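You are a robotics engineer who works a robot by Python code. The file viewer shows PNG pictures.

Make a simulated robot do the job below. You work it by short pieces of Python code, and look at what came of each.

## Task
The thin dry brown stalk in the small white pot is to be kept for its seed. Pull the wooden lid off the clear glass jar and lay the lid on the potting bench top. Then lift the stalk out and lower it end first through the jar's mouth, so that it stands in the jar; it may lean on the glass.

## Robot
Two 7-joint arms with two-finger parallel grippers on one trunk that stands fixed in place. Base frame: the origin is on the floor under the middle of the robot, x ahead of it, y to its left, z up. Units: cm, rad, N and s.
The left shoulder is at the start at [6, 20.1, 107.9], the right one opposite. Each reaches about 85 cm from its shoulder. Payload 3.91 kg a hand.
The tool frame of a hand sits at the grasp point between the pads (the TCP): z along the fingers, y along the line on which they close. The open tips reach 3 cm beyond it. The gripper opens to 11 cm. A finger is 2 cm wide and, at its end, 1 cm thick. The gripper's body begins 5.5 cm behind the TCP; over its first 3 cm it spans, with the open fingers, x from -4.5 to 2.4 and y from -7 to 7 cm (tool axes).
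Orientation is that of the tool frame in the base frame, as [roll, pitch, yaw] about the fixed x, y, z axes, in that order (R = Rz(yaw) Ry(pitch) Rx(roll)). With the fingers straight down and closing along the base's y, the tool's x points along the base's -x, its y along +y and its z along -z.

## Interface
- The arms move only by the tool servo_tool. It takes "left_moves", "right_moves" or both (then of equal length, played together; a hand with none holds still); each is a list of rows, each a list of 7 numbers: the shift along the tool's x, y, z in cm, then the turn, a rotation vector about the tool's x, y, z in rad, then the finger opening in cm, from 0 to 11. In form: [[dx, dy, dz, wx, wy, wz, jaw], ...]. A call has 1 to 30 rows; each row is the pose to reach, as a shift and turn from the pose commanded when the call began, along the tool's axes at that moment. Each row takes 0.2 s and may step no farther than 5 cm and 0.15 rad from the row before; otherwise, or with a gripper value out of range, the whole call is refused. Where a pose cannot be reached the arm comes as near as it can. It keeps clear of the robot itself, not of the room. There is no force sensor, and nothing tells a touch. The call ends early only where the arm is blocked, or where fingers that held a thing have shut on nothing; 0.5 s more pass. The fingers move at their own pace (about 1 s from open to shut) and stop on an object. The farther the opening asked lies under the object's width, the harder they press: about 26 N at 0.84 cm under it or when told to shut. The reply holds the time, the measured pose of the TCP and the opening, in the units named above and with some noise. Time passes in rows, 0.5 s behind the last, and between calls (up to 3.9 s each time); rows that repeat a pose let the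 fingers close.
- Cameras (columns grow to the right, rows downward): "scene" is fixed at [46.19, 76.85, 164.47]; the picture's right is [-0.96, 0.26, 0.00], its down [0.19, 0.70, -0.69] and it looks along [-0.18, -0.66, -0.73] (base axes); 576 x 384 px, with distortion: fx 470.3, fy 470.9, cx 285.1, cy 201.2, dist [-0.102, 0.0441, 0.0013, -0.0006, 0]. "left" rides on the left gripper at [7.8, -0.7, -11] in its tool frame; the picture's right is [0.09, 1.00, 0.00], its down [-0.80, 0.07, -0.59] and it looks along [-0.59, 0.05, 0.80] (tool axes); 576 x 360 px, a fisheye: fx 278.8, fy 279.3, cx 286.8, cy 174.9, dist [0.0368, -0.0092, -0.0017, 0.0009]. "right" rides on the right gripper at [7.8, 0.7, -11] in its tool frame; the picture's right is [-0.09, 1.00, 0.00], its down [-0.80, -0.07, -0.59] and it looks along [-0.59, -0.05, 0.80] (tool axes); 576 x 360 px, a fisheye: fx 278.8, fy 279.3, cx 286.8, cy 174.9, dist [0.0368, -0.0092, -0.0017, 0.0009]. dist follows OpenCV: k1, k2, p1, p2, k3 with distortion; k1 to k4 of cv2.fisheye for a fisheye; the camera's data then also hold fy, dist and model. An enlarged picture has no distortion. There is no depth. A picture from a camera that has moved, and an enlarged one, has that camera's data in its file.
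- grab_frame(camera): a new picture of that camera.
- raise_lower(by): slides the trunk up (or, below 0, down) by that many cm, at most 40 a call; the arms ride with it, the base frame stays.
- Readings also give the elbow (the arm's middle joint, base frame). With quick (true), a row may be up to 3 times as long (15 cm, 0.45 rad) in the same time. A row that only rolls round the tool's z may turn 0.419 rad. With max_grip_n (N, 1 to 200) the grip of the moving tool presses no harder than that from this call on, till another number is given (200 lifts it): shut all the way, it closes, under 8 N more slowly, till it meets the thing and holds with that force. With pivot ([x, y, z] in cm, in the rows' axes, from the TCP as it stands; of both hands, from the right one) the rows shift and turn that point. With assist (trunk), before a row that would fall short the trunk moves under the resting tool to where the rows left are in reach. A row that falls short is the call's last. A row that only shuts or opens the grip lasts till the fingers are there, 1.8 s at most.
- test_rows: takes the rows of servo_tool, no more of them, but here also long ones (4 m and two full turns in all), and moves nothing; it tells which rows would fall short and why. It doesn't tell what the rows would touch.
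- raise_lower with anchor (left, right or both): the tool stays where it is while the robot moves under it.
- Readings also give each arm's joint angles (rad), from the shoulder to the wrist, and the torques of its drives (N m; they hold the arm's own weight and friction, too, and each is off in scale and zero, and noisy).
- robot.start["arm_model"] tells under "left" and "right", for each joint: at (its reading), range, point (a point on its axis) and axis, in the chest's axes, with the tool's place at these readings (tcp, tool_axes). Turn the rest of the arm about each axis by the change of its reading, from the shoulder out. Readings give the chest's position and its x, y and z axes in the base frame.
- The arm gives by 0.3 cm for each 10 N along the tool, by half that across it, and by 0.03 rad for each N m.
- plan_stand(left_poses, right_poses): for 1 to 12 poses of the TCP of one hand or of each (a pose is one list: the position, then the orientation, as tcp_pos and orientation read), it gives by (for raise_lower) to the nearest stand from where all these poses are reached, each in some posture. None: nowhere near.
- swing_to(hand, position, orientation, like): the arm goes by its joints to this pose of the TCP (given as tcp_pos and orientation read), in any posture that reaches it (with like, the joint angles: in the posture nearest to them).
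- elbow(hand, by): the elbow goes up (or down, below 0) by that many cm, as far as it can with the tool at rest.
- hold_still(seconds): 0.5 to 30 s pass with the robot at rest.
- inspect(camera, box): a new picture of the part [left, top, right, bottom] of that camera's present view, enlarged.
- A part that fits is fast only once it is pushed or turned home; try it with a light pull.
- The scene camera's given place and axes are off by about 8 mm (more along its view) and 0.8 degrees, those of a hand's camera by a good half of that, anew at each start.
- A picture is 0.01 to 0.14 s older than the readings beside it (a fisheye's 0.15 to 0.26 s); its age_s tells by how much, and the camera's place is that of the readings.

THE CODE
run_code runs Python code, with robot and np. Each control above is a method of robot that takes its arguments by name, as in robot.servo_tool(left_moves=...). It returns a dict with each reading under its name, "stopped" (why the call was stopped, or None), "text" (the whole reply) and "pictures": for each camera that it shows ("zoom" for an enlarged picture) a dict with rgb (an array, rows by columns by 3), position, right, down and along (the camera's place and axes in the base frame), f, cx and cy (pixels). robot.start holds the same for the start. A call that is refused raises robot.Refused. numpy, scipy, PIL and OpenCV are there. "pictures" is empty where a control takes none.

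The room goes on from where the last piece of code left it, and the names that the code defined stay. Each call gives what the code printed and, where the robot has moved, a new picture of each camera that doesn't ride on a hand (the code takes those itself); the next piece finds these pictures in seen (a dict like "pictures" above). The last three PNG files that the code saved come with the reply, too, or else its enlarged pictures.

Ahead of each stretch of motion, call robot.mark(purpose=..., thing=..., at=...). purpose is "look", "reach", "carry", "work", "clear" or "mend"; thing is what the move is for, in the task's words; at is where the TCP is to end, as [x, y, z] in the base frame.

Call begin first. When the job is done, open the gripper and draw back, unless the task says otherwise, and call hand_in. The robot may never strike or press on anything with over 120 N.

Request:
begin()

```text
The code runs in /workdir/runs/start0.
t: 0.0
left_tcp_pos: [24.5, 37.17, 132.37]
left_orientation: [3.141, -0.002, 3.14]
left_grip_width: 10.99
left_joint angles: [1.051, -0.356, 0.548, 1.314, -0.131, 1.955, -0.574]
left_joint torques: [-0.55, -4.25, 0.69, -5.69, -0.02, 0.07, -0.01]
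left_elbow: [0.11, 21.16, 141.28]
right_tcp_pos: [37.73, 0.52, 123.5]
right_orientation: [3.141, -0.001, -3.142]
right_grip_width: 11.0
right_joint angles: [-0.656, 0.428, 0.197, 1.276, -0.312, 1.709, 0.846]
right_joint torques: [-3.38, -9.95, 1.5, -5.88, 0.05, -0.02, 0.12]
right_elbow: [17.14, -22.78, 139.62]
trunk travel left (down, up): [-52.3, 6.7]
chest position: [0.1, 0.1, 107.77]
chest axes: [[1.0, 0.0, -0.001], [0.0, 1.0, -0.0006], [0.001, 0.0006, 1.0]]
at 0 s; pictures: scene
```

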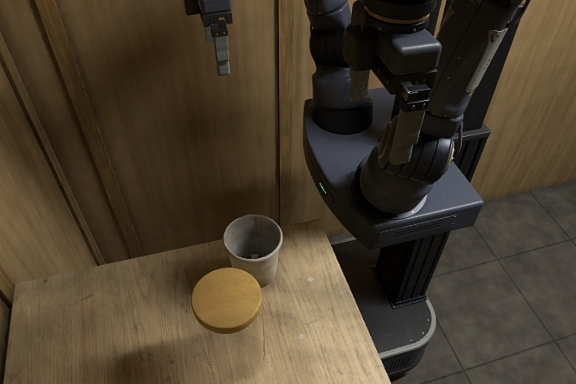

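```python
from PIL import Image
import cv2
print(robot.start.keys())
print(robot.start['arm_model'])
def save(p,name,s=1):
    im=Image.fromarray(p['rgb'])
    if s!=1: im=im.resize((im.width*s,im.height*s),Image.LANCZOS)
    im.save(name)
z=robot.inspect(camera='scene',box=[150,190,330,380]); 
print(z['text']); zp=z['pictures']['zoom']; print({k:v for k,v in zp.items() if k!='rgb'}, zp['rgb'].shape)
save(zp,'z.png')
L=robot.grab_frame(camera='left')['pictures']['left'];R=robot.grab_frame(camera='right')['pictures']['right']
print({k:v for k,v in L.items() if k!='rgb'});print({k:v for k,v in R.items() if k!='rgb'})
save(L,'L.png',2);save(R,'R.png',2)
```

```text
dict_keys(['stopped', 'text', 't', 'left_tcp_pos', 'left_orientation', 'left_grip_width', 'left_joint angles', 'left_joint torques', 'left_elbow', 'right_tcp_pos', 'right_orientation', 'right_grip_width', 'right_joint angles', 'right_joint torques', 'right_elbow', 'trunk travel left (down, up)', 'chest position', 'chest axes', 'pictures', 'arm_model'])
{'left': {'at': [1.05104, -0.35535, 0.54803, 1.31441, -0.13038, 1.95512, -0.57509], 'range': [[-2.25147, 2.25147], [-1.46608, 2.05949], [-2.56563, 2.56563], [0.03491, 2.6529], [-2.86234, 2.86234], [-2.00713, 2.00713], [-3.00197, 3.00197]], 'point': [[5.91, 14.57, -15.08], [5.89, 20.08, 0.04], [4.13, 20.46, 10.02], [0.02, 21.34, 33.3], [7.78, 26.37, 37.06], [24.28, 37.06, 45.03], [24.29, 37.06, 38.03]], 'axis': [[-0.0009, 0.3424, 0.9396], [-0.8678, 0.4666, -0.1709], [0.1738, -0.0372, -0.9841], [-0.4982, 0.8587, -0.1205], [-0.7777, -0.5039, -0.3759], [-0.5438, 0.8392, 0.0], [-0.0009, -0.0006, 1.0]], 'slides': [False, False, False, False, False, False, False], 'tcp': [24.3, 37.07, 24.53], 'tool_axes': [[-1.0, 0.0001, -0.0009], [0.0001, 1.0, 0.0006], [0.0009, 0.0006,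 -1.0]]}, 'right': {'at': [-0.65712, 0.4283, 0.19757, 1.27601, -0.31294, 1.7085, 0.84648], 'range': [[-2.25147, 2.25147], [-1.46608, 2.05949], [-2.56563, 2.56563], [0.03491, 2.6529], [-2.86234, 2.86234], [-2.00713, 2.00713], [-3.00197, 3.00197]], 'point': [[5.91, -14.68, -15.1], [5.89, -20.2, 0.02], [9.22, -20.95, 9.57], [16.97, -22.71, 31.85], [23.53, -15.31, 33.23], [37.46, 0.43, 36.16], [37.46, 0.43, 29.16]], 'axis': [[0.0009, 0.3434, -0.9392], [-0.6111, 0.7436, 0.2713], [0.3279, -0.0742, 0.9418], [-0.7406, 0.5988, 0.305], [0.6565, 0.7415, 0.1383], [-0.7487, 0.6629, 0.0001], [0.0006, 0.0008, -1.0]], 'slides': [False, False, False, False, False, False, False], 'tcp': [37.47, 0.44, 15.66], 'tool_axes': [[-1.0, 0.0003, -0.0006], [0.0003, 1.0, 0.0008], [0.0006, 0.0008, -1.0]]}}
1.98 times; it has an f, cx and cy of its own
{'position': array([ 46.19,  76.85, 164.47]), 'right': array([-0.9644,  0.2643,  0.    ]), 'down': array([ 0.1923,  0.7017, -0.686 ]), 'along': array([-0.1813, -0.6616, -0.7276]), 'f': 933.5, 'cx': 379.4, 'cy': 22.4, 'age_s': 0.019} (384, 576, 3)
{'position': array([ 16.75,  36.51, 143.21]), 'right': array([-8.810e-02,  9.961e-01, -5.000e-04]), 'down': array([0.802 , 0.0713, 0.593 ]), 'along': array([ 0.5907,  0.0518, -0.8053]), 'f': 278.8, 'cx': 286.8, 'cy': 174.9, 'fy': 279.3, 'dist': array([ 0.0368, -0.0092, -0.0017,  0.0009]), 'model': 'fisheye', 'age_s': 0.235}
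{'position': array([ 29.81,   1.32, 134.32]), 'right': array([ 8.95e-02,  9.96e-01, -6.00e-04]), 'down': array([ 0.8015, -0.0717,  0.5936]), 'along': array([ 0.5912, -0.0536, -0.8047]), 'f': 278.8, 'cx': 286.8, 'cy': 174.9, 'fy': 279.3, 'dist': array([ 0.0368, -0.0092, -0.0017,  0.0009]), 'model': 'fisheye', 'age_s': 0.199}
at 0 s; pictures: z.png, L.png, R.png
```

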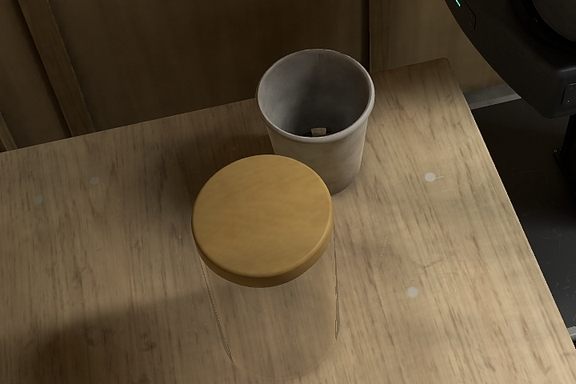

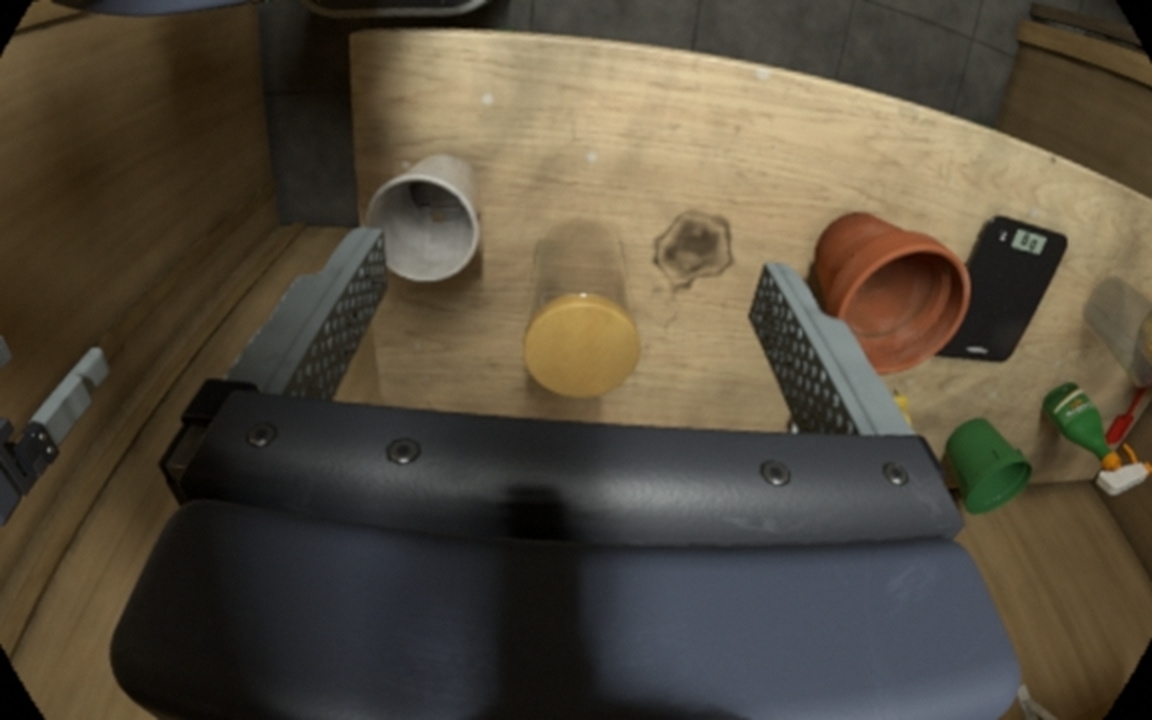

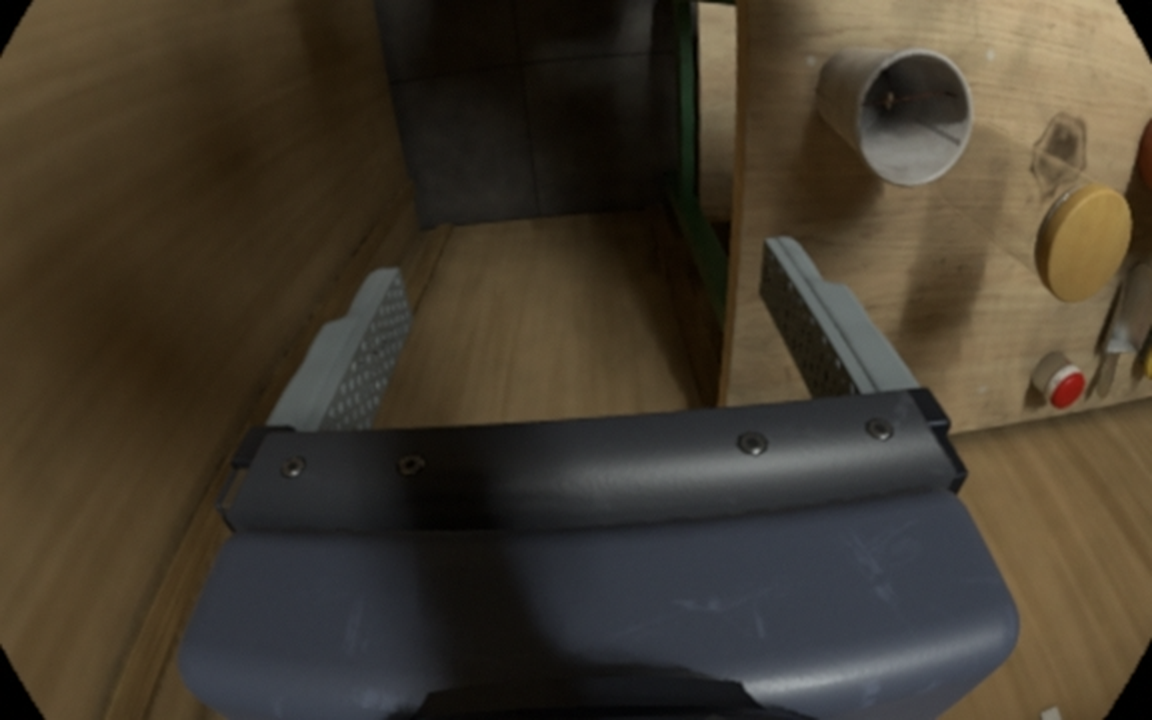

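```python
def insp(cam,box,name,s=2):
    z=robot.inspect(camera=cam,box=box); zp=z['pictures']['zoom']; save(zp,name,s); print(z['text'],{k:v for k,v in zp.items() if k!='rgb'},zp['rgb'].shape); return zp
S_pot=insp('scene',[205,195,301,291],'a.png')
L_pot=insp('left',[165,65,261,155],'b.png')
R_pot=insp('right',[400,10,506,100],'c.png')
```

```text
3.98 times; it has an f, cx and cy of its own {'position': array([ 46.19,  76.85, 164.47]), 'right': array([-0.9644,  0.2643,  0.    ]), 'down': array([ 0.1923,  0.7017, -0.686 ]), 'along': array([-0.1813, -0.6616, -0.7276]), 'f': 1873.9, 'cx': 416.6, 'cy': 24.6, 'age_s': 0.019} (384, 576, 3)
5.23 times; it has an f, cx and cy of its own {'position': array([ 16.75,  36.51, 143.21]), 'right': array([-8.810e-02,  9.961e-01, -5.000e-04]), 'down': array([0.802 , 0.0713, 0.593 ]), 'along': array([ 0.5907,  0.0518, -0.8053]), 'f': 1457.2, 'cx': 711.5, 'cy': 660.2, 'age_s': 0.235} (576, 576, 3)
2.94 times; it has an f, cx and cy of its own {'position': array([ 29.81,   1.32, 134.32]), 'right': array([ 8.95e-02,  9.96e-01, -6.00e-04]), 'down': array([ 0.8015, -0.0717,  0.5936]), 'along': array([ 0.5912, -0.0536, -0.8047]), 'f': 820.0, 'cx': -358.6, 'cy': 757.1, 'age_s': 0.199} (576, 576, 3)
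at 0 s; pictures: a.png, b.png, c.png
```

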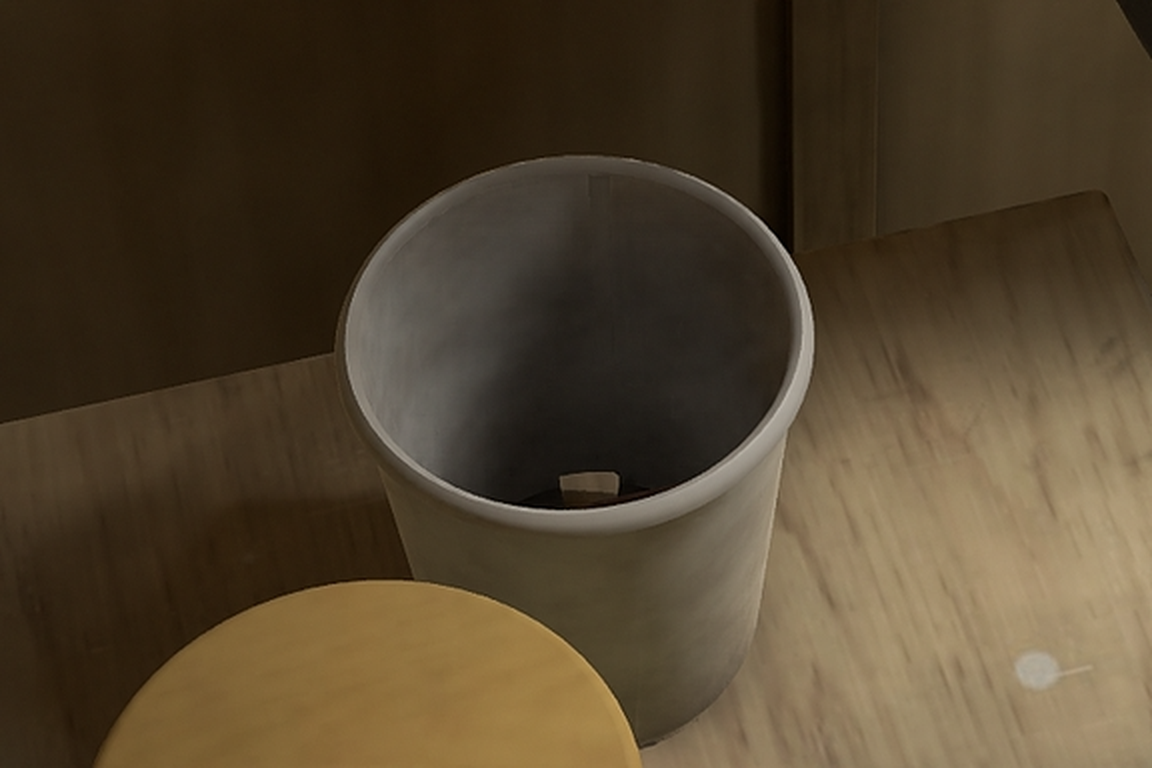

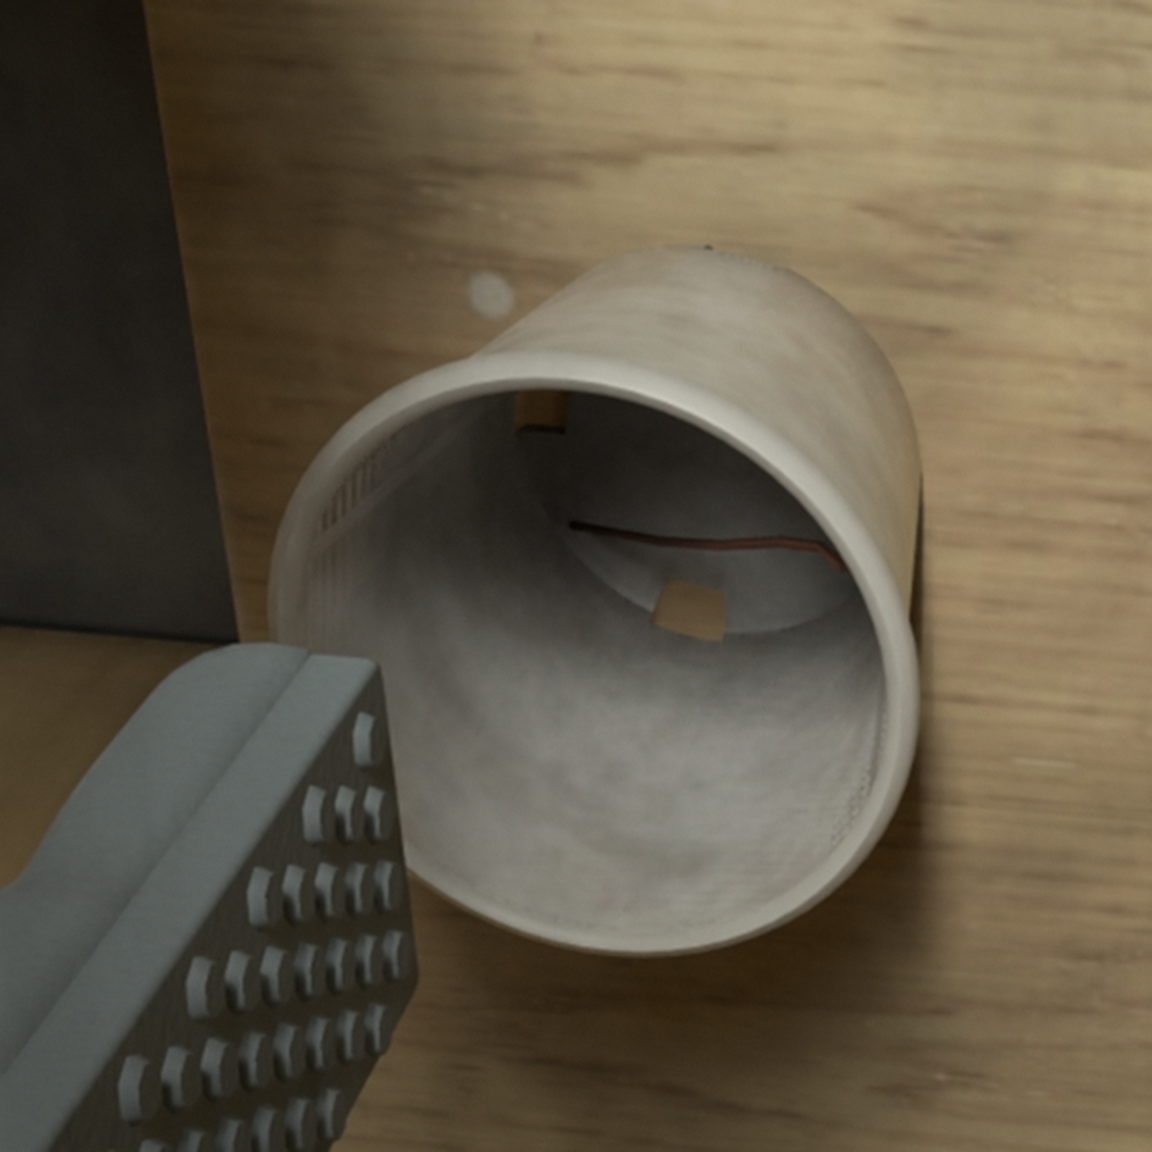

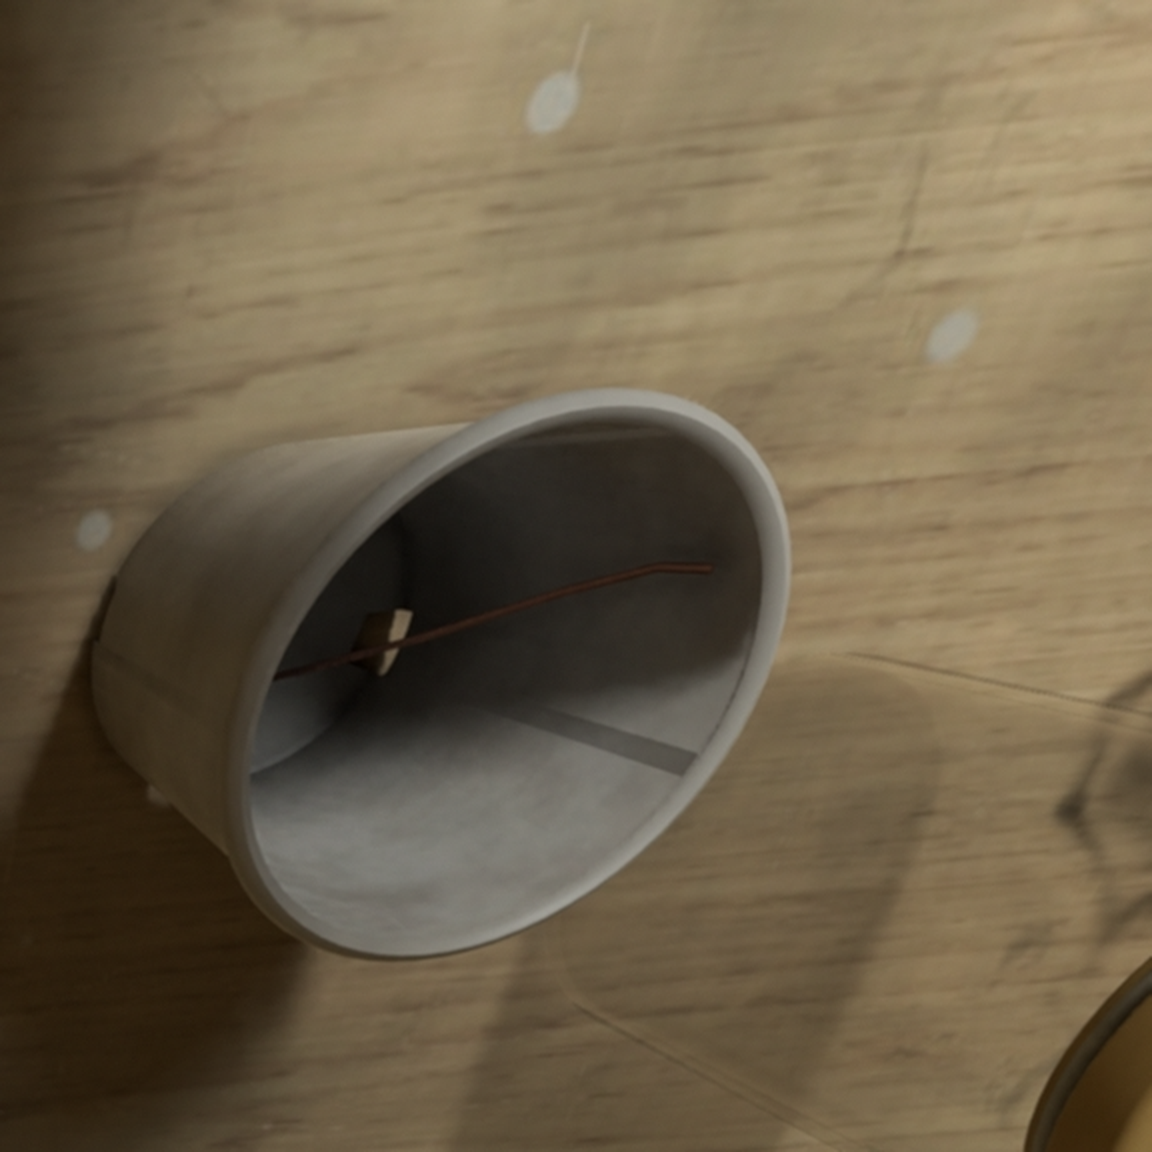

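```python
S0=robot.start['pictures']['scene']; L0=L; R0=R
print({k:v for k,v in S0.items() if k!='rgb'})
def ray(p,u,v):
    K=np.array([[p['f'],0,p['cx']],[0,p.get('fy',p['f']),p['cy']],[0,0,1.]])
    pt=np.array([[[u,v]]],float)
    if p.get('model')=='fisheye': x,y=cv2.fisheye.undistortPoints(pt,K,np.array(p['dist'],float))[0,0]
    elif 'dist' in p: x,y=cv2.undistortPoints(pt,K,np.array(p['dist'],float))[0,0]
    else: x,y=(u-p['cx'])/p['f'],(v-p['cy'])/p['f']
    d=x*np.array(p['right'])+y*np.array(p['down'])+np.array(p['along'])
    return np.array(p['position'],float),d/np.linalg.norm(d)
def proj(p,X):
    X=np.atleast_2d(np.array(X,float))-p['position']
    c=np.stack([X@p['right'],X@p['down'],X@p['along']],1)
    K=np.array([[p['f'],0,p['cx']],[0,p.get('fy',p['f']),p['cy']],[0,0,1.]])
    if p.get('model')=='fisheye': return cv2.fisheye.projectPoints(c[:,None,:],np.zeros(3),np.zeros(3),K,np.array(p['dist'],float))[0][:,0]
    return cv2.projectPoints(c,np.zeros(3),np.zeros(3),K,np.array(p.get('dist',np.zeros(5)),float))[0][:,0]
def tri(*rays):
    A=np.zeros((3,3));b=np.zeros(3)
    for o,d in rays:
        M=np.eye(3)-np.outer(d,d);A+=M;b+=M@o
    X=np.linalg.solve(A,b)
    return X,[round(float(np.linalg.norm(np.cross(X-o,d))),2) for o,d in rays]
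def onz(r,z):
    o,d=r;return o+d*(z-o[2])/d[2]
np.set_printoptions(precision=3,suppress=True)
# white spot with tail
print(tri(ray(S_pot,1036/2,670/2),ray(R_pot,553/2,102/2),ray(L0,488/2,100/2)))
print(tri(ray(L_pot,491/2,295/2),ray(R_pot,94/2,530/2)))
print(tri(ray(zp,412,292),ray(R_pot,952/2,335/2),ray(L0,592/2,156/2)))
S_jar=insp('scene',[170,255,300,384],'a.png')
L_jar=insp('left',[240,100,340,210],'b.png')
R_jar=insp('right',[450,50,576,170],'c.png')
```

```text
{'position': array([ 46.19,  76.85, 164.47]), 'right': array([-0.9644,  0.2643,  0.    ]), 'down': array([ 0.1923,  0.7017, -0.686 ]), 'along': array([-0.1813, -0.6616, -0.7276]), 'f': 470.3, 'cx': 285.1, 'cy': 201.2, 'fy': 470.9, 'dist': array([-0.102 ,  0.0441,  0.0013, -0.0006,  0.    ]), 'model': 'radial', 'age_s': 0.019}
(array([28.205, 28.854, 88.064]), [0.36, 0.57, 0.37])
(array([35.636, 20.577, 87.582]), [0.41, 0.41])
(array([33.284, 39.663, 87.731]), [0.31, 0.54, 0.28])
2.91 times; it has an f, cx and cy of its own {'position': array([ 46.19,  76.85, 164.47]), 'right': array([-0.964,  0.264,  0.   ]), 'down': array([ 0.192,  0.702, -0.686]), 'along': array([-0.181, -0.662, -0.728]), 'f': 1366.8, 'cx': 436.3, 'cy': -156.5, 'age_s': 0.019} (384, 576, 3)
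5.10 times; it has an f, cx and cy of its own {'position': array([ 16.75,  36.51, 143.21]), 'right': array([-0.088,  0.996, -0.001]), 'down': array([0.802, 0.071, 0.593]), 'along': array([ 0.591,  0.052, -0.805]), 'f': 1422.9, 'cx': 270.7, 'cy': 394.2, 'age_s': 0.235} (576, 576, 3)
1.82 times; it has an f, cx and cy of its own {'position': array([ 29.81,   1.32, 134.32]), 'right': array([ 0.089,  0.996, -0.001]), 'down': array([ 0.801, -0.072,  0.594]), 'along': array([ 0.591, -0.054, -0.805]), 'f': 506.9, 'cx': -331.6, 'cy': 488.4, 'age_s': 0.199} (576, 576, 3)
at 0 s; pictures: a.png, b.png, c.png
```

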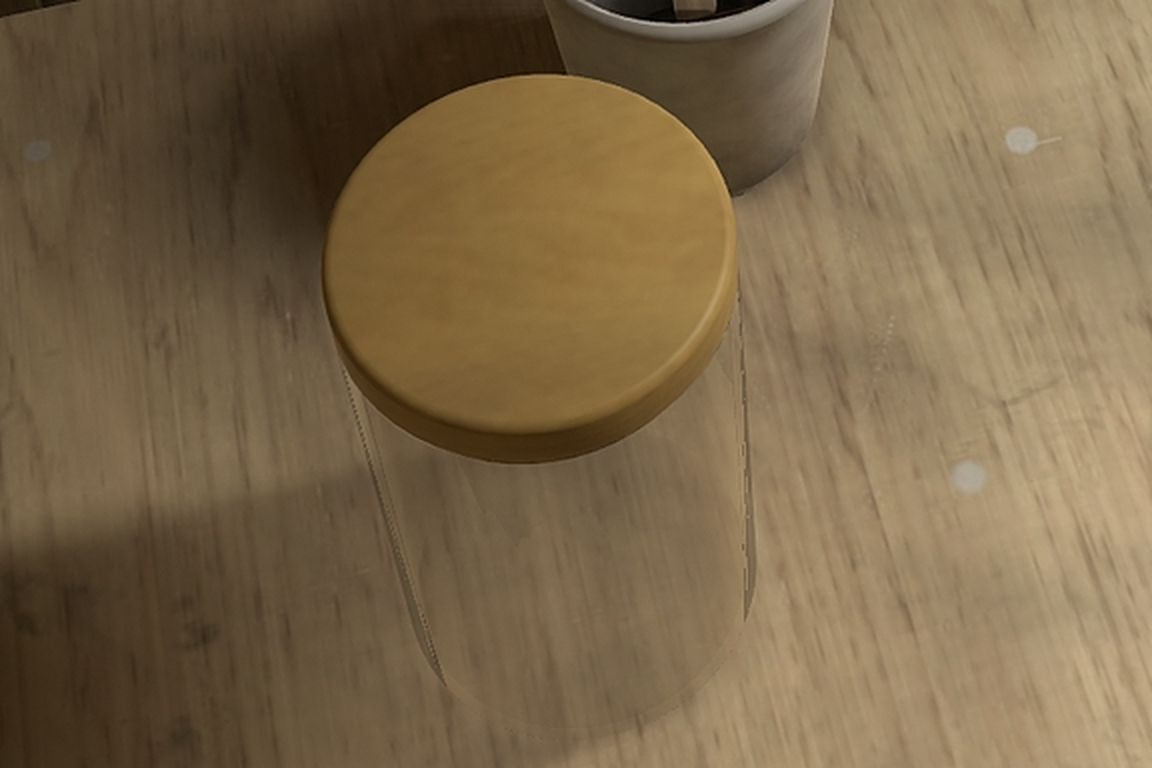

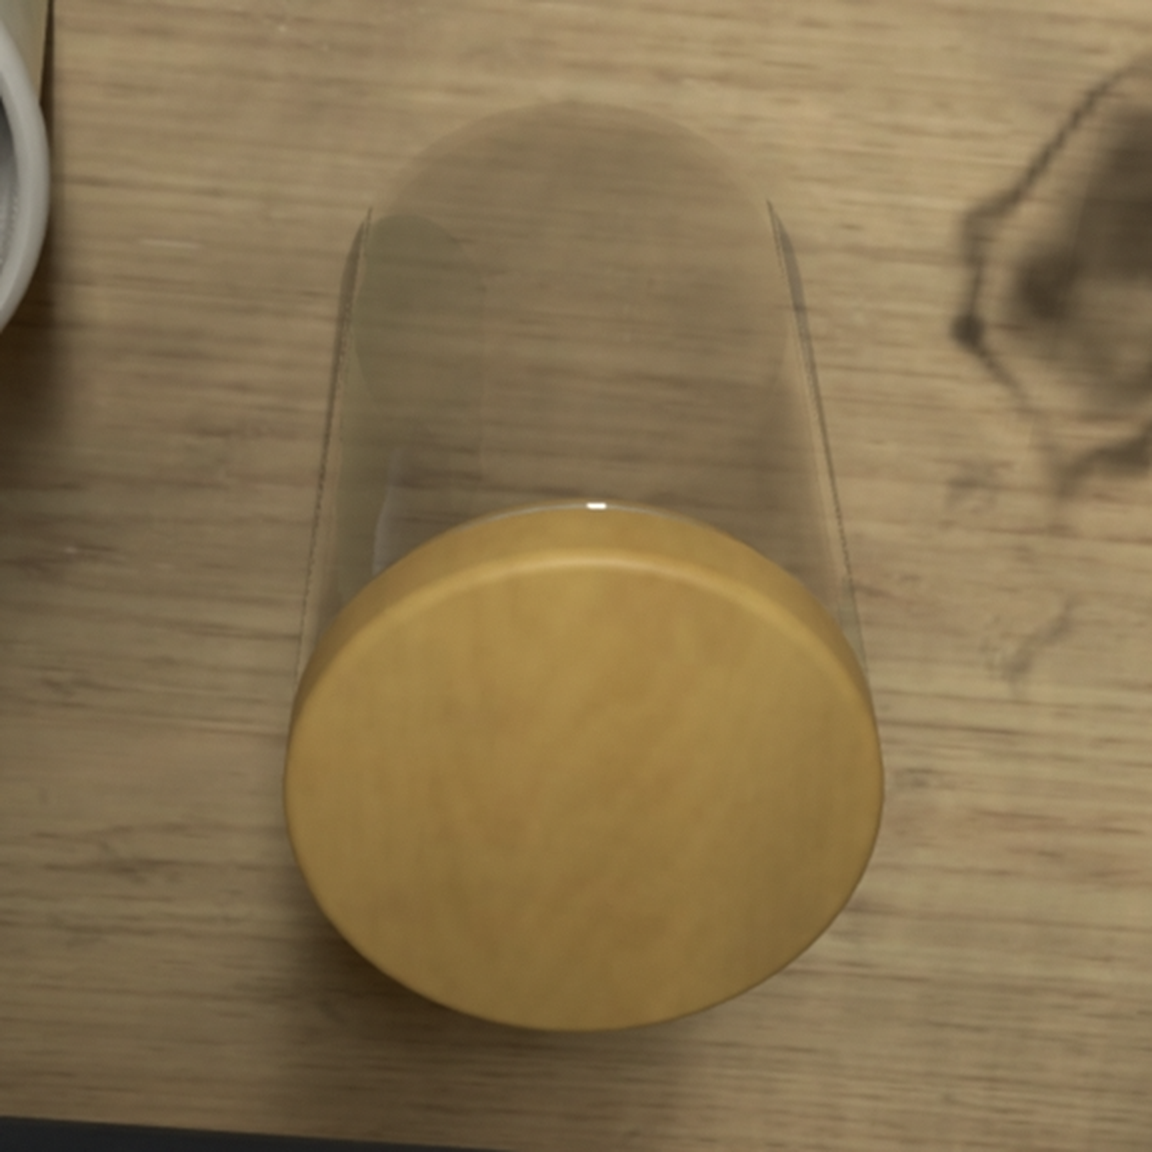

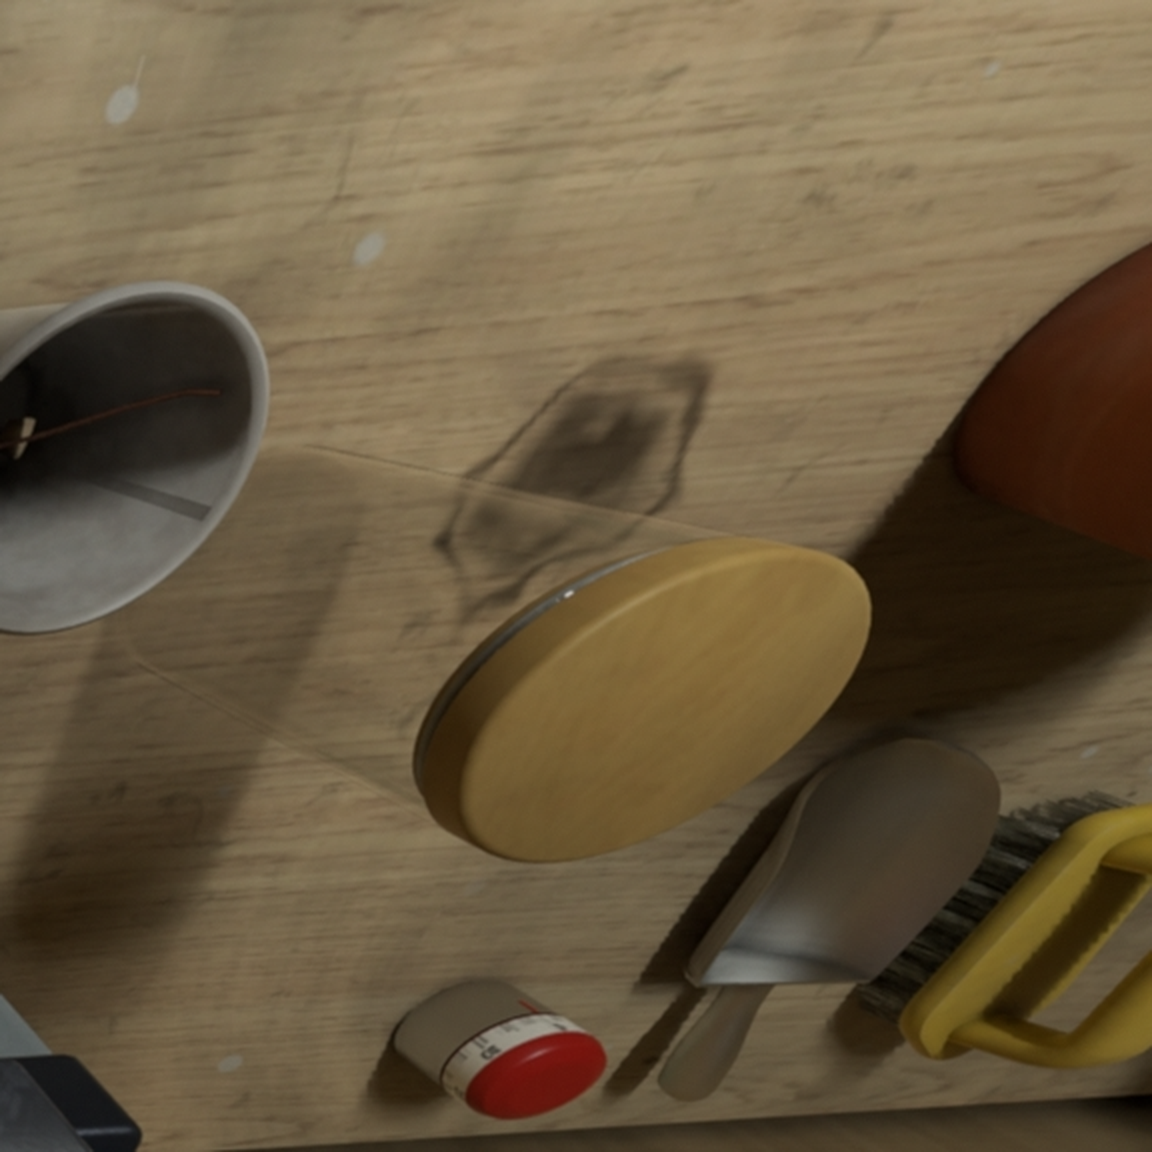

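```python
from scipy.optimize import least_squares
from scipy.spatial.transform import Rotation as Rot
for p in (S0,zp,S_pot,S_jar): p['cam']='scene'
for p in (L0,L_pot,L_jar): p['cam']='left'
for p in (R0,R_pot,R_jar): p['cam']='right'
CORR={c:np.zeros(6) for c in ('scene','left','right')}
def cor(p,C=None):
    C=CORR if C is None else C
    c=C[p['cam']]; M=np.stack([p['right'],p['down'],p['along']],1)
    q=dict(p); q['position']=p['position']+M@c[:3]; M2=M@Rot.from_rotvec(c[3:]).as_matrix()
    q['right'],q['down'],q['along']=M2.T; return q
def h(l): return [(a/2-.25,b/2-.25) for a,b in l]
# points on bench
pts={'w1':[(S_pot,1036,670),(R_pot,553,102),(L0,488,100),(S_jar,1020,140),(R_jar,122,104)],
     'w2':[(L_pot,491,295),(R_pot,94,530)],
     'w3':[(S_jar,968,476),(R_pot,952,335),(L0,592,156),(R_jar,369,248)],
     'k':[(L_jar,966,329),(R_jar,442,543)],
     'w4':[(S_jar,38,151),(R_jar,230,1063)]}
circ={'lidtop':[(S_jar,[(545,74),(440,103),(350,195),(650,101),(715,175)]),
               (L_jar,[(585,1031),(440,1002),(320,905),(740,992),(850,895)]),
               (R_jar,[(870,620),(835,695),(750,775),(660,833),(550,862)])],
      'lidbot':[(S_jar,[(525,463),(430,443),(365,397),(620,442),(690,390)]),
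               (L_jar,[(585,504),(470,524),(380,574),(700,522),(790,574)]),
               (R_jar,[(570,600),(500,649),(445,720),(650,558)])],
      'potrim':[(S_pot,[(590,155),(460,184),(370,257),(720,183),(795,255)]),
               (L_pot,[(640,955),(500,922),(780,920),(880,825)]),
               (R_pot,[(790,570),(765,690),(680,813),(560,908),(400,960)])],
      'potrimin':[(S_pot,[(580,507),(470,489),(380,429),(690,479),(770,414)]),
               (L_pot,[(540,390),(660,411),(770,472),(845,565),(420,416)]),
               (R_pot,[(400,508),(300,628),(255,735),(500,445)])],
      'jarbase':[(L_jar,[(570,99),(470,121),(400,172),(680,125),(750,182)]),
                 (S_jar,[(445,686),(520,731),(600,737),(700,690)])],
      'potbase':[(S_pot,[(650,743),(710,708),(745,663)]),(L_pot,[(700,248),(790,272),(870,340),(620,262)]),(R_pot,[(92,680),(115,585),(180,500),(110,748)])]}
def build():
    x0=[];idx={}
    def add(k,v): idx[k]=slice(len(x0),len(x0)+len(v)); x0.extend(v)
    for c in CORR: add(c,list(CORR[c]))
    add('zb',[87.8])
    for k,o in pts.items():
        p,u,v=o[0]; add(k,list(onz(ray(p,u/2,v/2),87.8)[:2]))
    init={'lidtop':[45,39,105,4.5],'lidbot':[45,39,103.5,4.5],'potrim':[39,26,99,5],'potrimin':[39,26,99,4.6],'jarbase':[45,39,88,4.5],'potbase':[39,26,88,4]}
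    for k in circ: add(k,init[k])
    return np.array(x0),idx
def res(x,idx,verbose=False):
    C={c:x[idx[c]] for c in CORR}; r=[]
    for c in C:
        s=1 if c=='scene' else .55
        r+=list(C[c][:3]/(np.array([.5,.5,.8])*s))+list(C[c][3:]/(0.009*s))
    zb=x[idx['zb']][0]
    for k,o in pts.items():
        X=np.r_[x[idx[k]],zb]; rr=[]
        for p,u,v in o:
            q=cor(p,C); rr+=list((proj(q,X)[0]-[u/2-.25,v/2-.25])/q['f']/0.0015)
        if verbose: print(k,X,np.round(rr,1))
        r+=rr
    for k,o in circ.items():
        cx,cy,cz,rad=x[idx[k]]; rr=[]
        for p,l in o:
            q=cor(p,C)
            for u,v in h(l):
                X=onz(ray(q,u,v),cz); rr.append((np.hypot(X[0]-cx,X[1]-cy)-rad)/0.1)
        if verbose: print(k,x[idx[k]],np.round(rr,1))
        r+=rr
    for a,b in (('lidtop','lidbot'),('lidtop','jarbase'),('potrim','potrimin'),('potrim','potbase')):
        r+=list((x[idx[a]][:2]-x[idx[b]][:2])/0.1)
    r+=[(x[idx['jarbase']][2]-zb-.2)/.15,(x[idx['potbase']][2]-zb-.1)/.15,(x[idx['lidtop']][3]-x[idx['lidbot']][3])/.08]
    return np.array(r)
x0,idx=build(); sol=least_squares(res,x0,args=(idx,),loss='soft_l1',f_scale=1.5)
res(sol.x,idx,True)
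for c in CORR: print(c,sol.x[idx[c]])
```

```text
w1 [27.586 29.164 87.915] [ 0.5 -0.3 -0.   0.3  0.1 -0.6  0.7 -0.3  0.1  0.3]
w2 [34.841 20.771 87.915] [ 0.1 -0.1 -0.1  0. ]
w3 [32.671 39.837 87.915] [ 0.3 -2.2  0.3  0.  -0.1  0.7  0.2  0. ]
k [43.86  48.138 87.915] [-0.8  0.2  0.5  0. ]
w4 [60.424 45.74  87.915] [  -0.8  187.6   -1.8 -120.9]
lidtop [ 44.422  39.775 105.188   4.999] [ 1.5  0.3 -1.2  0.7 -1.2  0.7  0.3 -0.3  0.2 -0.   0.4  0.2 -1.6 -0.1
 -0.8]
lidbot [ 44.479  39.868 104.094   5.018] [ 0.2 -0.4  0.1  0.8  0.6  0.2  0.2  0.   0.1 -0.6 -1.3  0.8  0.2 -1. ]
potrim [37.299 24.831 98.745  5.168] [ 0.1  0.7  1.5  0.7 -0.1 -0.2 -1.3 -0.2  0.4 -0.4  0.6 -0.4 -1.1 -0.3]
potrimin [37.443 24.928 99.088  4.908] [-0.1 -0.1  0.9 -0.2 -0.1  0.   0.4  0.8 -0.2 -0.5 -0.2 -0.2  0.1 -0.6]
jarbase [44.473 39.815 88.064  5.102] [ 0.3  0.3 -0.3 -0.6 -1.9 -0.1 -0.   0.7  1.2]
potbase [37.36  24.957 88.008  3.762] [ 0.9  0.2  0.1  0.1 -0.1 -0.7  0.3 -0.3 -0.6 -0.2  0.5]
scene [-0.235  0.228  1.031 -0.005  0.007 -0.002]
left [ 0.07  -0.069  0.079  0.004  0.002 -0.003]
right [-0.035  0.095 -0.482  0.021 -0.001  0.001]
at 0 s; pictures: none, as the robot has not moved
```

```python
del pts['w4']
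x0,idx=build(); sol=least_squares(res,x0,args=(idx,),loss='soft_l1',f_scale=1.5)
res(sol.x,idx,True)
for c in CORR: CORR[c]=sol.x[idx[c]].copy(); print(c,CORR[c])
R_st=insp('right',[428,35,482,70],'a.png'); R_st['cam']='right'
L_st=insp('left',[198,85,242,115],'b.png'); L_st['cam']='left'
S_st=insp('scene',[228,238,280,272],'c.png'); S_st['cam']='scene'
```

```text
w1 [28.089 29.3   87.531] [ 0.5  0.   0.1  0.3 -0.5 -0.4  0.6  0.   0.2  0.3]
w2 [35.437 20.889 87.531] [ 0.1  0.3 -0.1 -0.2]
w3 [33.207 40.122 87.531] [ 0.4 -0.1  0.1 -0.1 -0.2  0.8 -0.  -0.1]
k [44.541 48.663 87.531] [ 0.4  0.5 -0.3 -0.4]
lidtop [ 44.82   40.03  105.347   4.954] [ 1.1 -0.2 -1.6  0.5 -1.1  0.7  0.4 -0.   0.2  0.1  0.5  0.  -1.5  0.3
 -0.5]
lidbot [ 44.814  40.076 104.119   4.974] [-0.  -0.4  0.3  0.5  0.3  0.2  0.2 -0.   0.2 -0.3 -0.9  0.8 -0.2 -0.3]
potrim [37.789 25.051 98.562  5.179] [-0.2  0.1  0.6  0.8  0.2  0.1 -0.7 -0.3 -0.  -0.2  0.7 -0.1 -0.8 -0. ]
potrimin [37.855 25.074 98.841  4.886] [-0.1 -0.3  0.7 -0.1  0.1 -0.3  0.1  0.6 -0.2 -0.7  0.2 -0.1  0.1 -0.1]
jarbase [44.882 40.033 87.728  4.931] [ 0.2  0.1 -0.2 -0.2 -0.8  0.6 -0.3 -0.   0.7]
potbase [37.905 25.102 87.689  3.778] [ 0.2  0.1  0.4  0.1 -0.  -0.5  0.2 -0.1 -0.8 -0.5  1.1]
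scene [-0.415  0.315  1.503 -0.009  0.005  0.002]
left [ 0.124  0.034  0.085 -0.001  0.005 -0.003]
right [-0.096 -0.018 -0.777  0.003 -0.    -0.001]
6.14 times; it has an f, cx and cy of its own {'position': array([ 29.81,   1.32, 134.32]), 'right': array([ 0.089,  0.996, -0.001]), 'down': array([ 0.801, -0.072,  0.594]), 'along': array([ 0.591, -0.054, -0.805]), 'f': 1713.2, 'cx': -987.9, 'cy': 1213.7, 'age_s': 0.199} (576, 576, 3)
7.71 times; it has an f, cx and cy of its own {'position': array([ 16.75,  36.51, 143.21]), 'right': array([-0.088,  0.996, -0.001]), 'down': array([0.802, 0.071, 0.593]), 'along': array([ 0.591,  0.052, -0.805]), 'f': 2148.8, 'cx': 828.7, 'cy': 891.6, 'age_s': 0.235} (576, 576, 3)
11.05 times; it has an f, cx and cy of its own {'position': array([ 46.19,  76.85, 164.47]), 'right': array([-0.964,  0.264,  0.   ]), 'down': array([ 0.192,  0.702, -0.686]), 'along': array([-0.181, -0.662, -0.728]), 'f': 5197.0, 'cx': 632.6, 'cy': -402.7, 'age_s': 0.019} (384, 576, 3)
at 0 s; pictures: a.png, b.png, c.png
```

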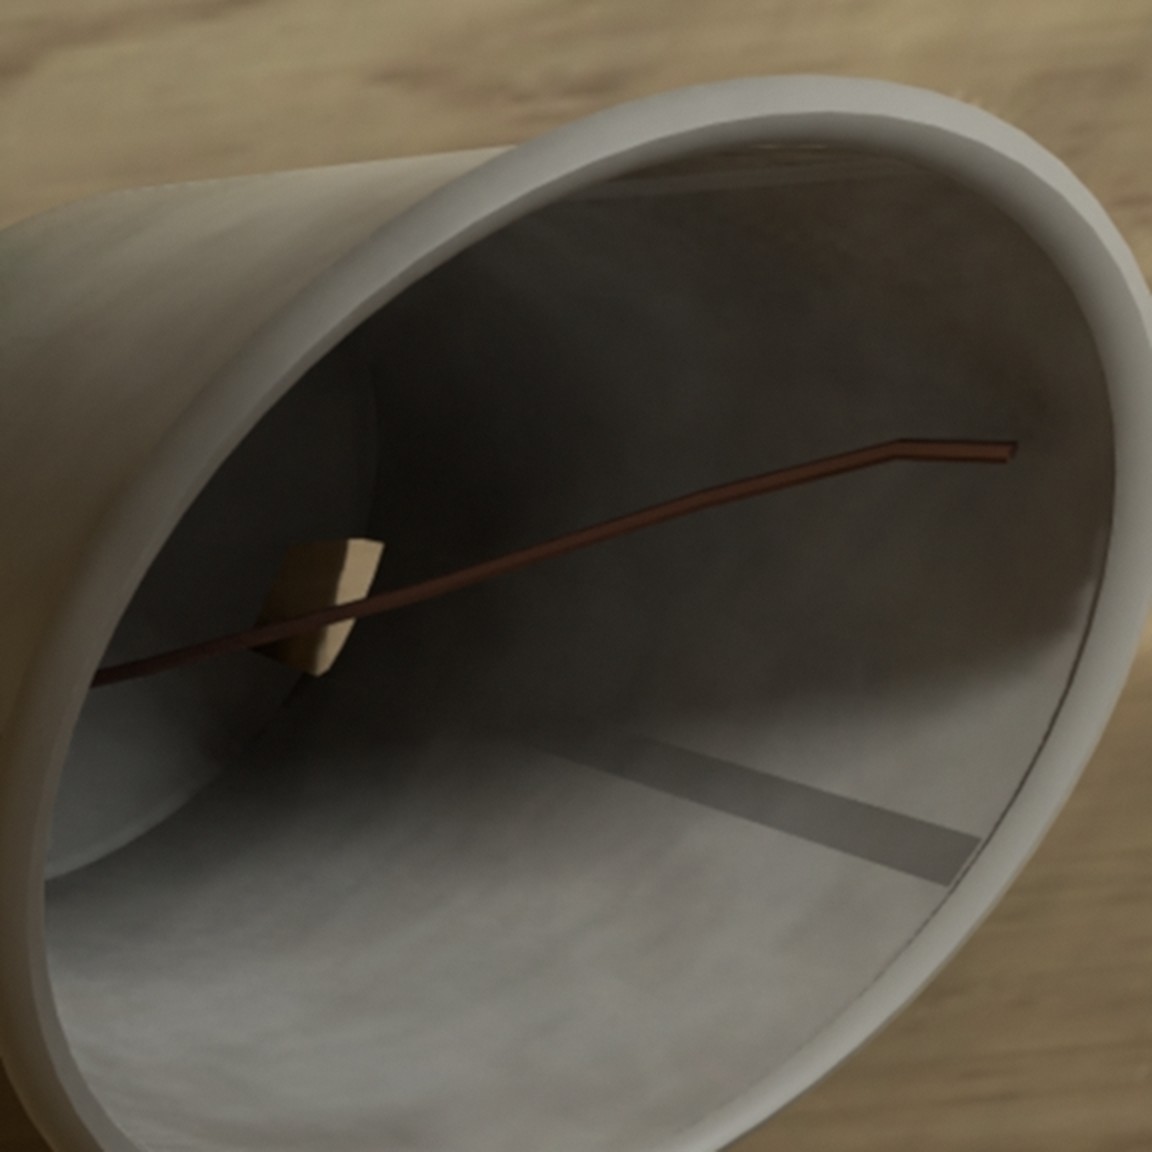

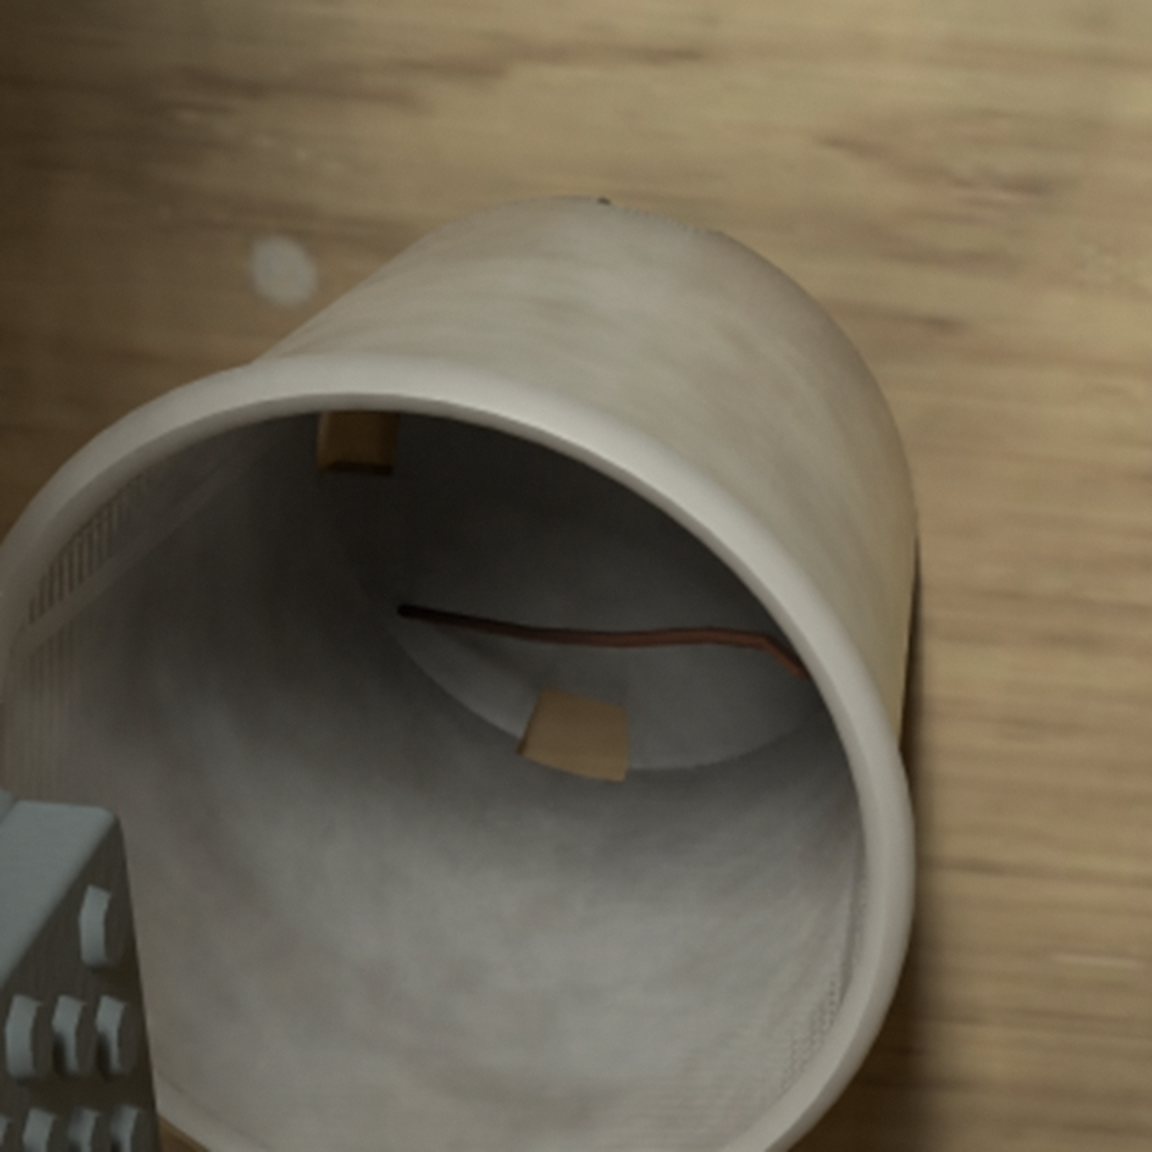

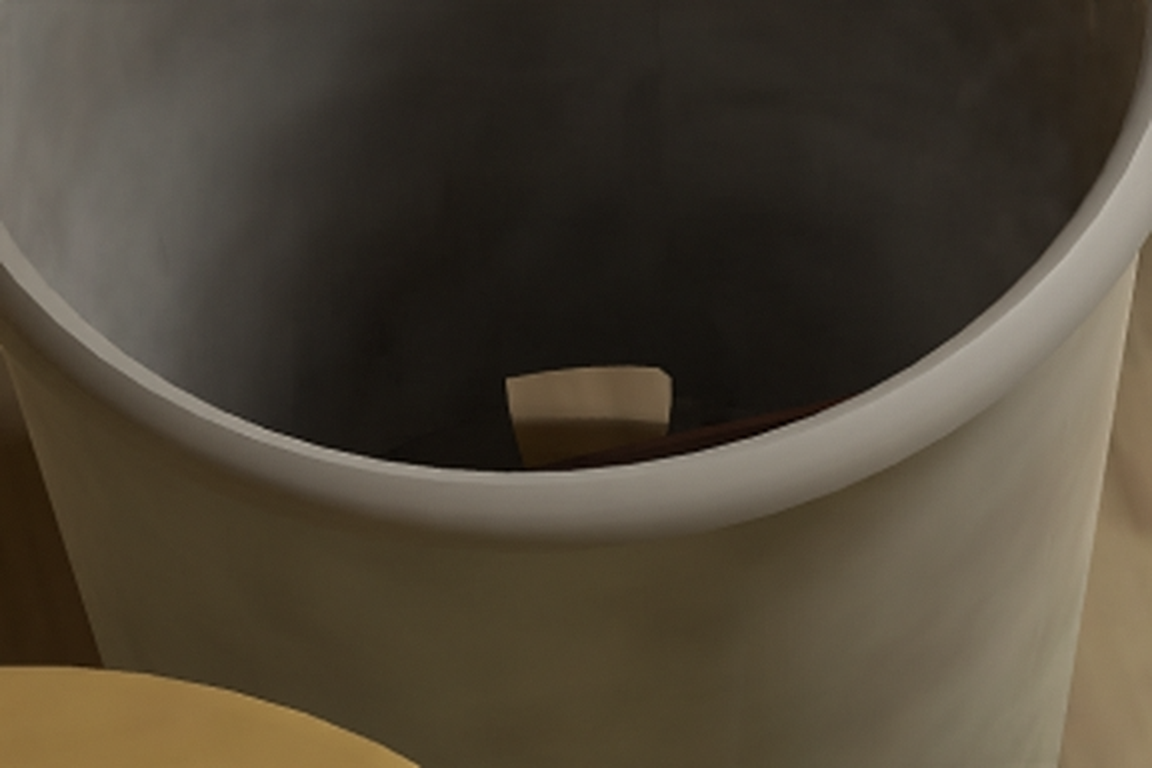

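```python
def R2(p,u,v): return ray(cor(p),u/2-.25,v/2-.25)
print('kink',tri(R2(R_st,897,449),R2(L_st,766,640)))
def poly(l,n=200):
    l=np.array(l,float); s=np.r_[0,np.cumsum(np.linalg.norm(np.diff(l,axis=0),axis=1))]
    t=np.linspace(0,s[-1],n); return np.stack([np.interp(t,s,l[:,i]) for i in range(l.shape[1])],1)
Lc=poly([(402,610),(470,622),(530,634),(615,640),(700,635),(766,640),(803,673)])
for uv in [(95,679),(250,638),(420,592),(550,550),(700,500),(800,474),(897,449),(950,450),(1012,451)]:
    r=R2(R_st,*uv); c=[tri(r,R2(L_st,*w)) for w in Lc]
    i=np.argmin([k[1][0] for k in c]); print(uv,Lc[i],c[i])
print('foot',onz(R2(L_st,402,610),88.0),onz(R2(L_st,402,610),88.5))
for z in (94,95,96,97,98): 
    X=onz(R2(R_st,1012,451),z); print(z,X,np.hypot(*(X[:2]-[37.85,25.07])))
print(onz(R2(L_st,575,735),89),onz(R2(L_st,355,445),89),onz(R2(R_st,350,600),89))
```

```text
kink (array([35.923, 28.516, 96.854]), [0.0, 0.0])
(95, 679) [521.286 632.257] (array([38.527, 24.423, 90.985]), [0.0, 0.0])
(250, 638) [569.139 636.763] (array([37.972, 25.32 , 92.334]), [0.0, 0.0])
(420, 592) [631.764 639.014] (array([37.434, 26.332, 93.531]), [0.0, 0.0])
(550, 550) [665.183 637.048] (array([36.951, 26.936, 94.551]), [0.0, 0.0])
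(700, 500) [694.424 635.328] (array([36.397, 27.511, 95.761]), [0.0, 0.0])
(800, 474) [731.984 637.423] (array([36.154, 28.039, 96.312]), [0.0, 0.0])
(897, 449) [763.279 639.794] (array([35.914, 28.492, 96.885]), [0.0, 0.0])
(950, 450) [781.14  653.503] (array([35.908, 28.747, 97.24 ]), [0.0, 0.0])
(1012, 451) [799.877 670.215] (array([35.897, 29.021, 97.673]), [0.0, 0.0])
foot [39.605 22.169 88.   ] [39.398 22.3   88.5  ]
94 [36.544 31.756 94.   ] 6.812632086932705
95 [36.367 31.011 95.   ] 6.123577337188242
96 [36.191 30.267 96.   ] 5.454919581397129
97 [36.015 29.522 97.   ] 4.815163616831554
98 [35.838 28.777 98.   ] 4.217482478513796
[40.715 24.578 89.   ] [37.05  22.008 89.   ] [38.338 28.273 89.   ]
at 0 s; pictures: none, as the robot has not moved
```

```python
def I(cam,box,name,s=2):
    z=robot.inspect(camera=cam,box=box); p=z['pictures']['zoom']; p['cam']=cam; save(p,name,s); return p
S_fl=I('scene',[365,70,455,175],'a.png')
S_fr=I('scene',[180,0,260,85],'b.png')
L_f1=I('left',[100,100,210,210],'c.png')
```

```text
at 0 s; pictures: a.png, b.png, c.png
```

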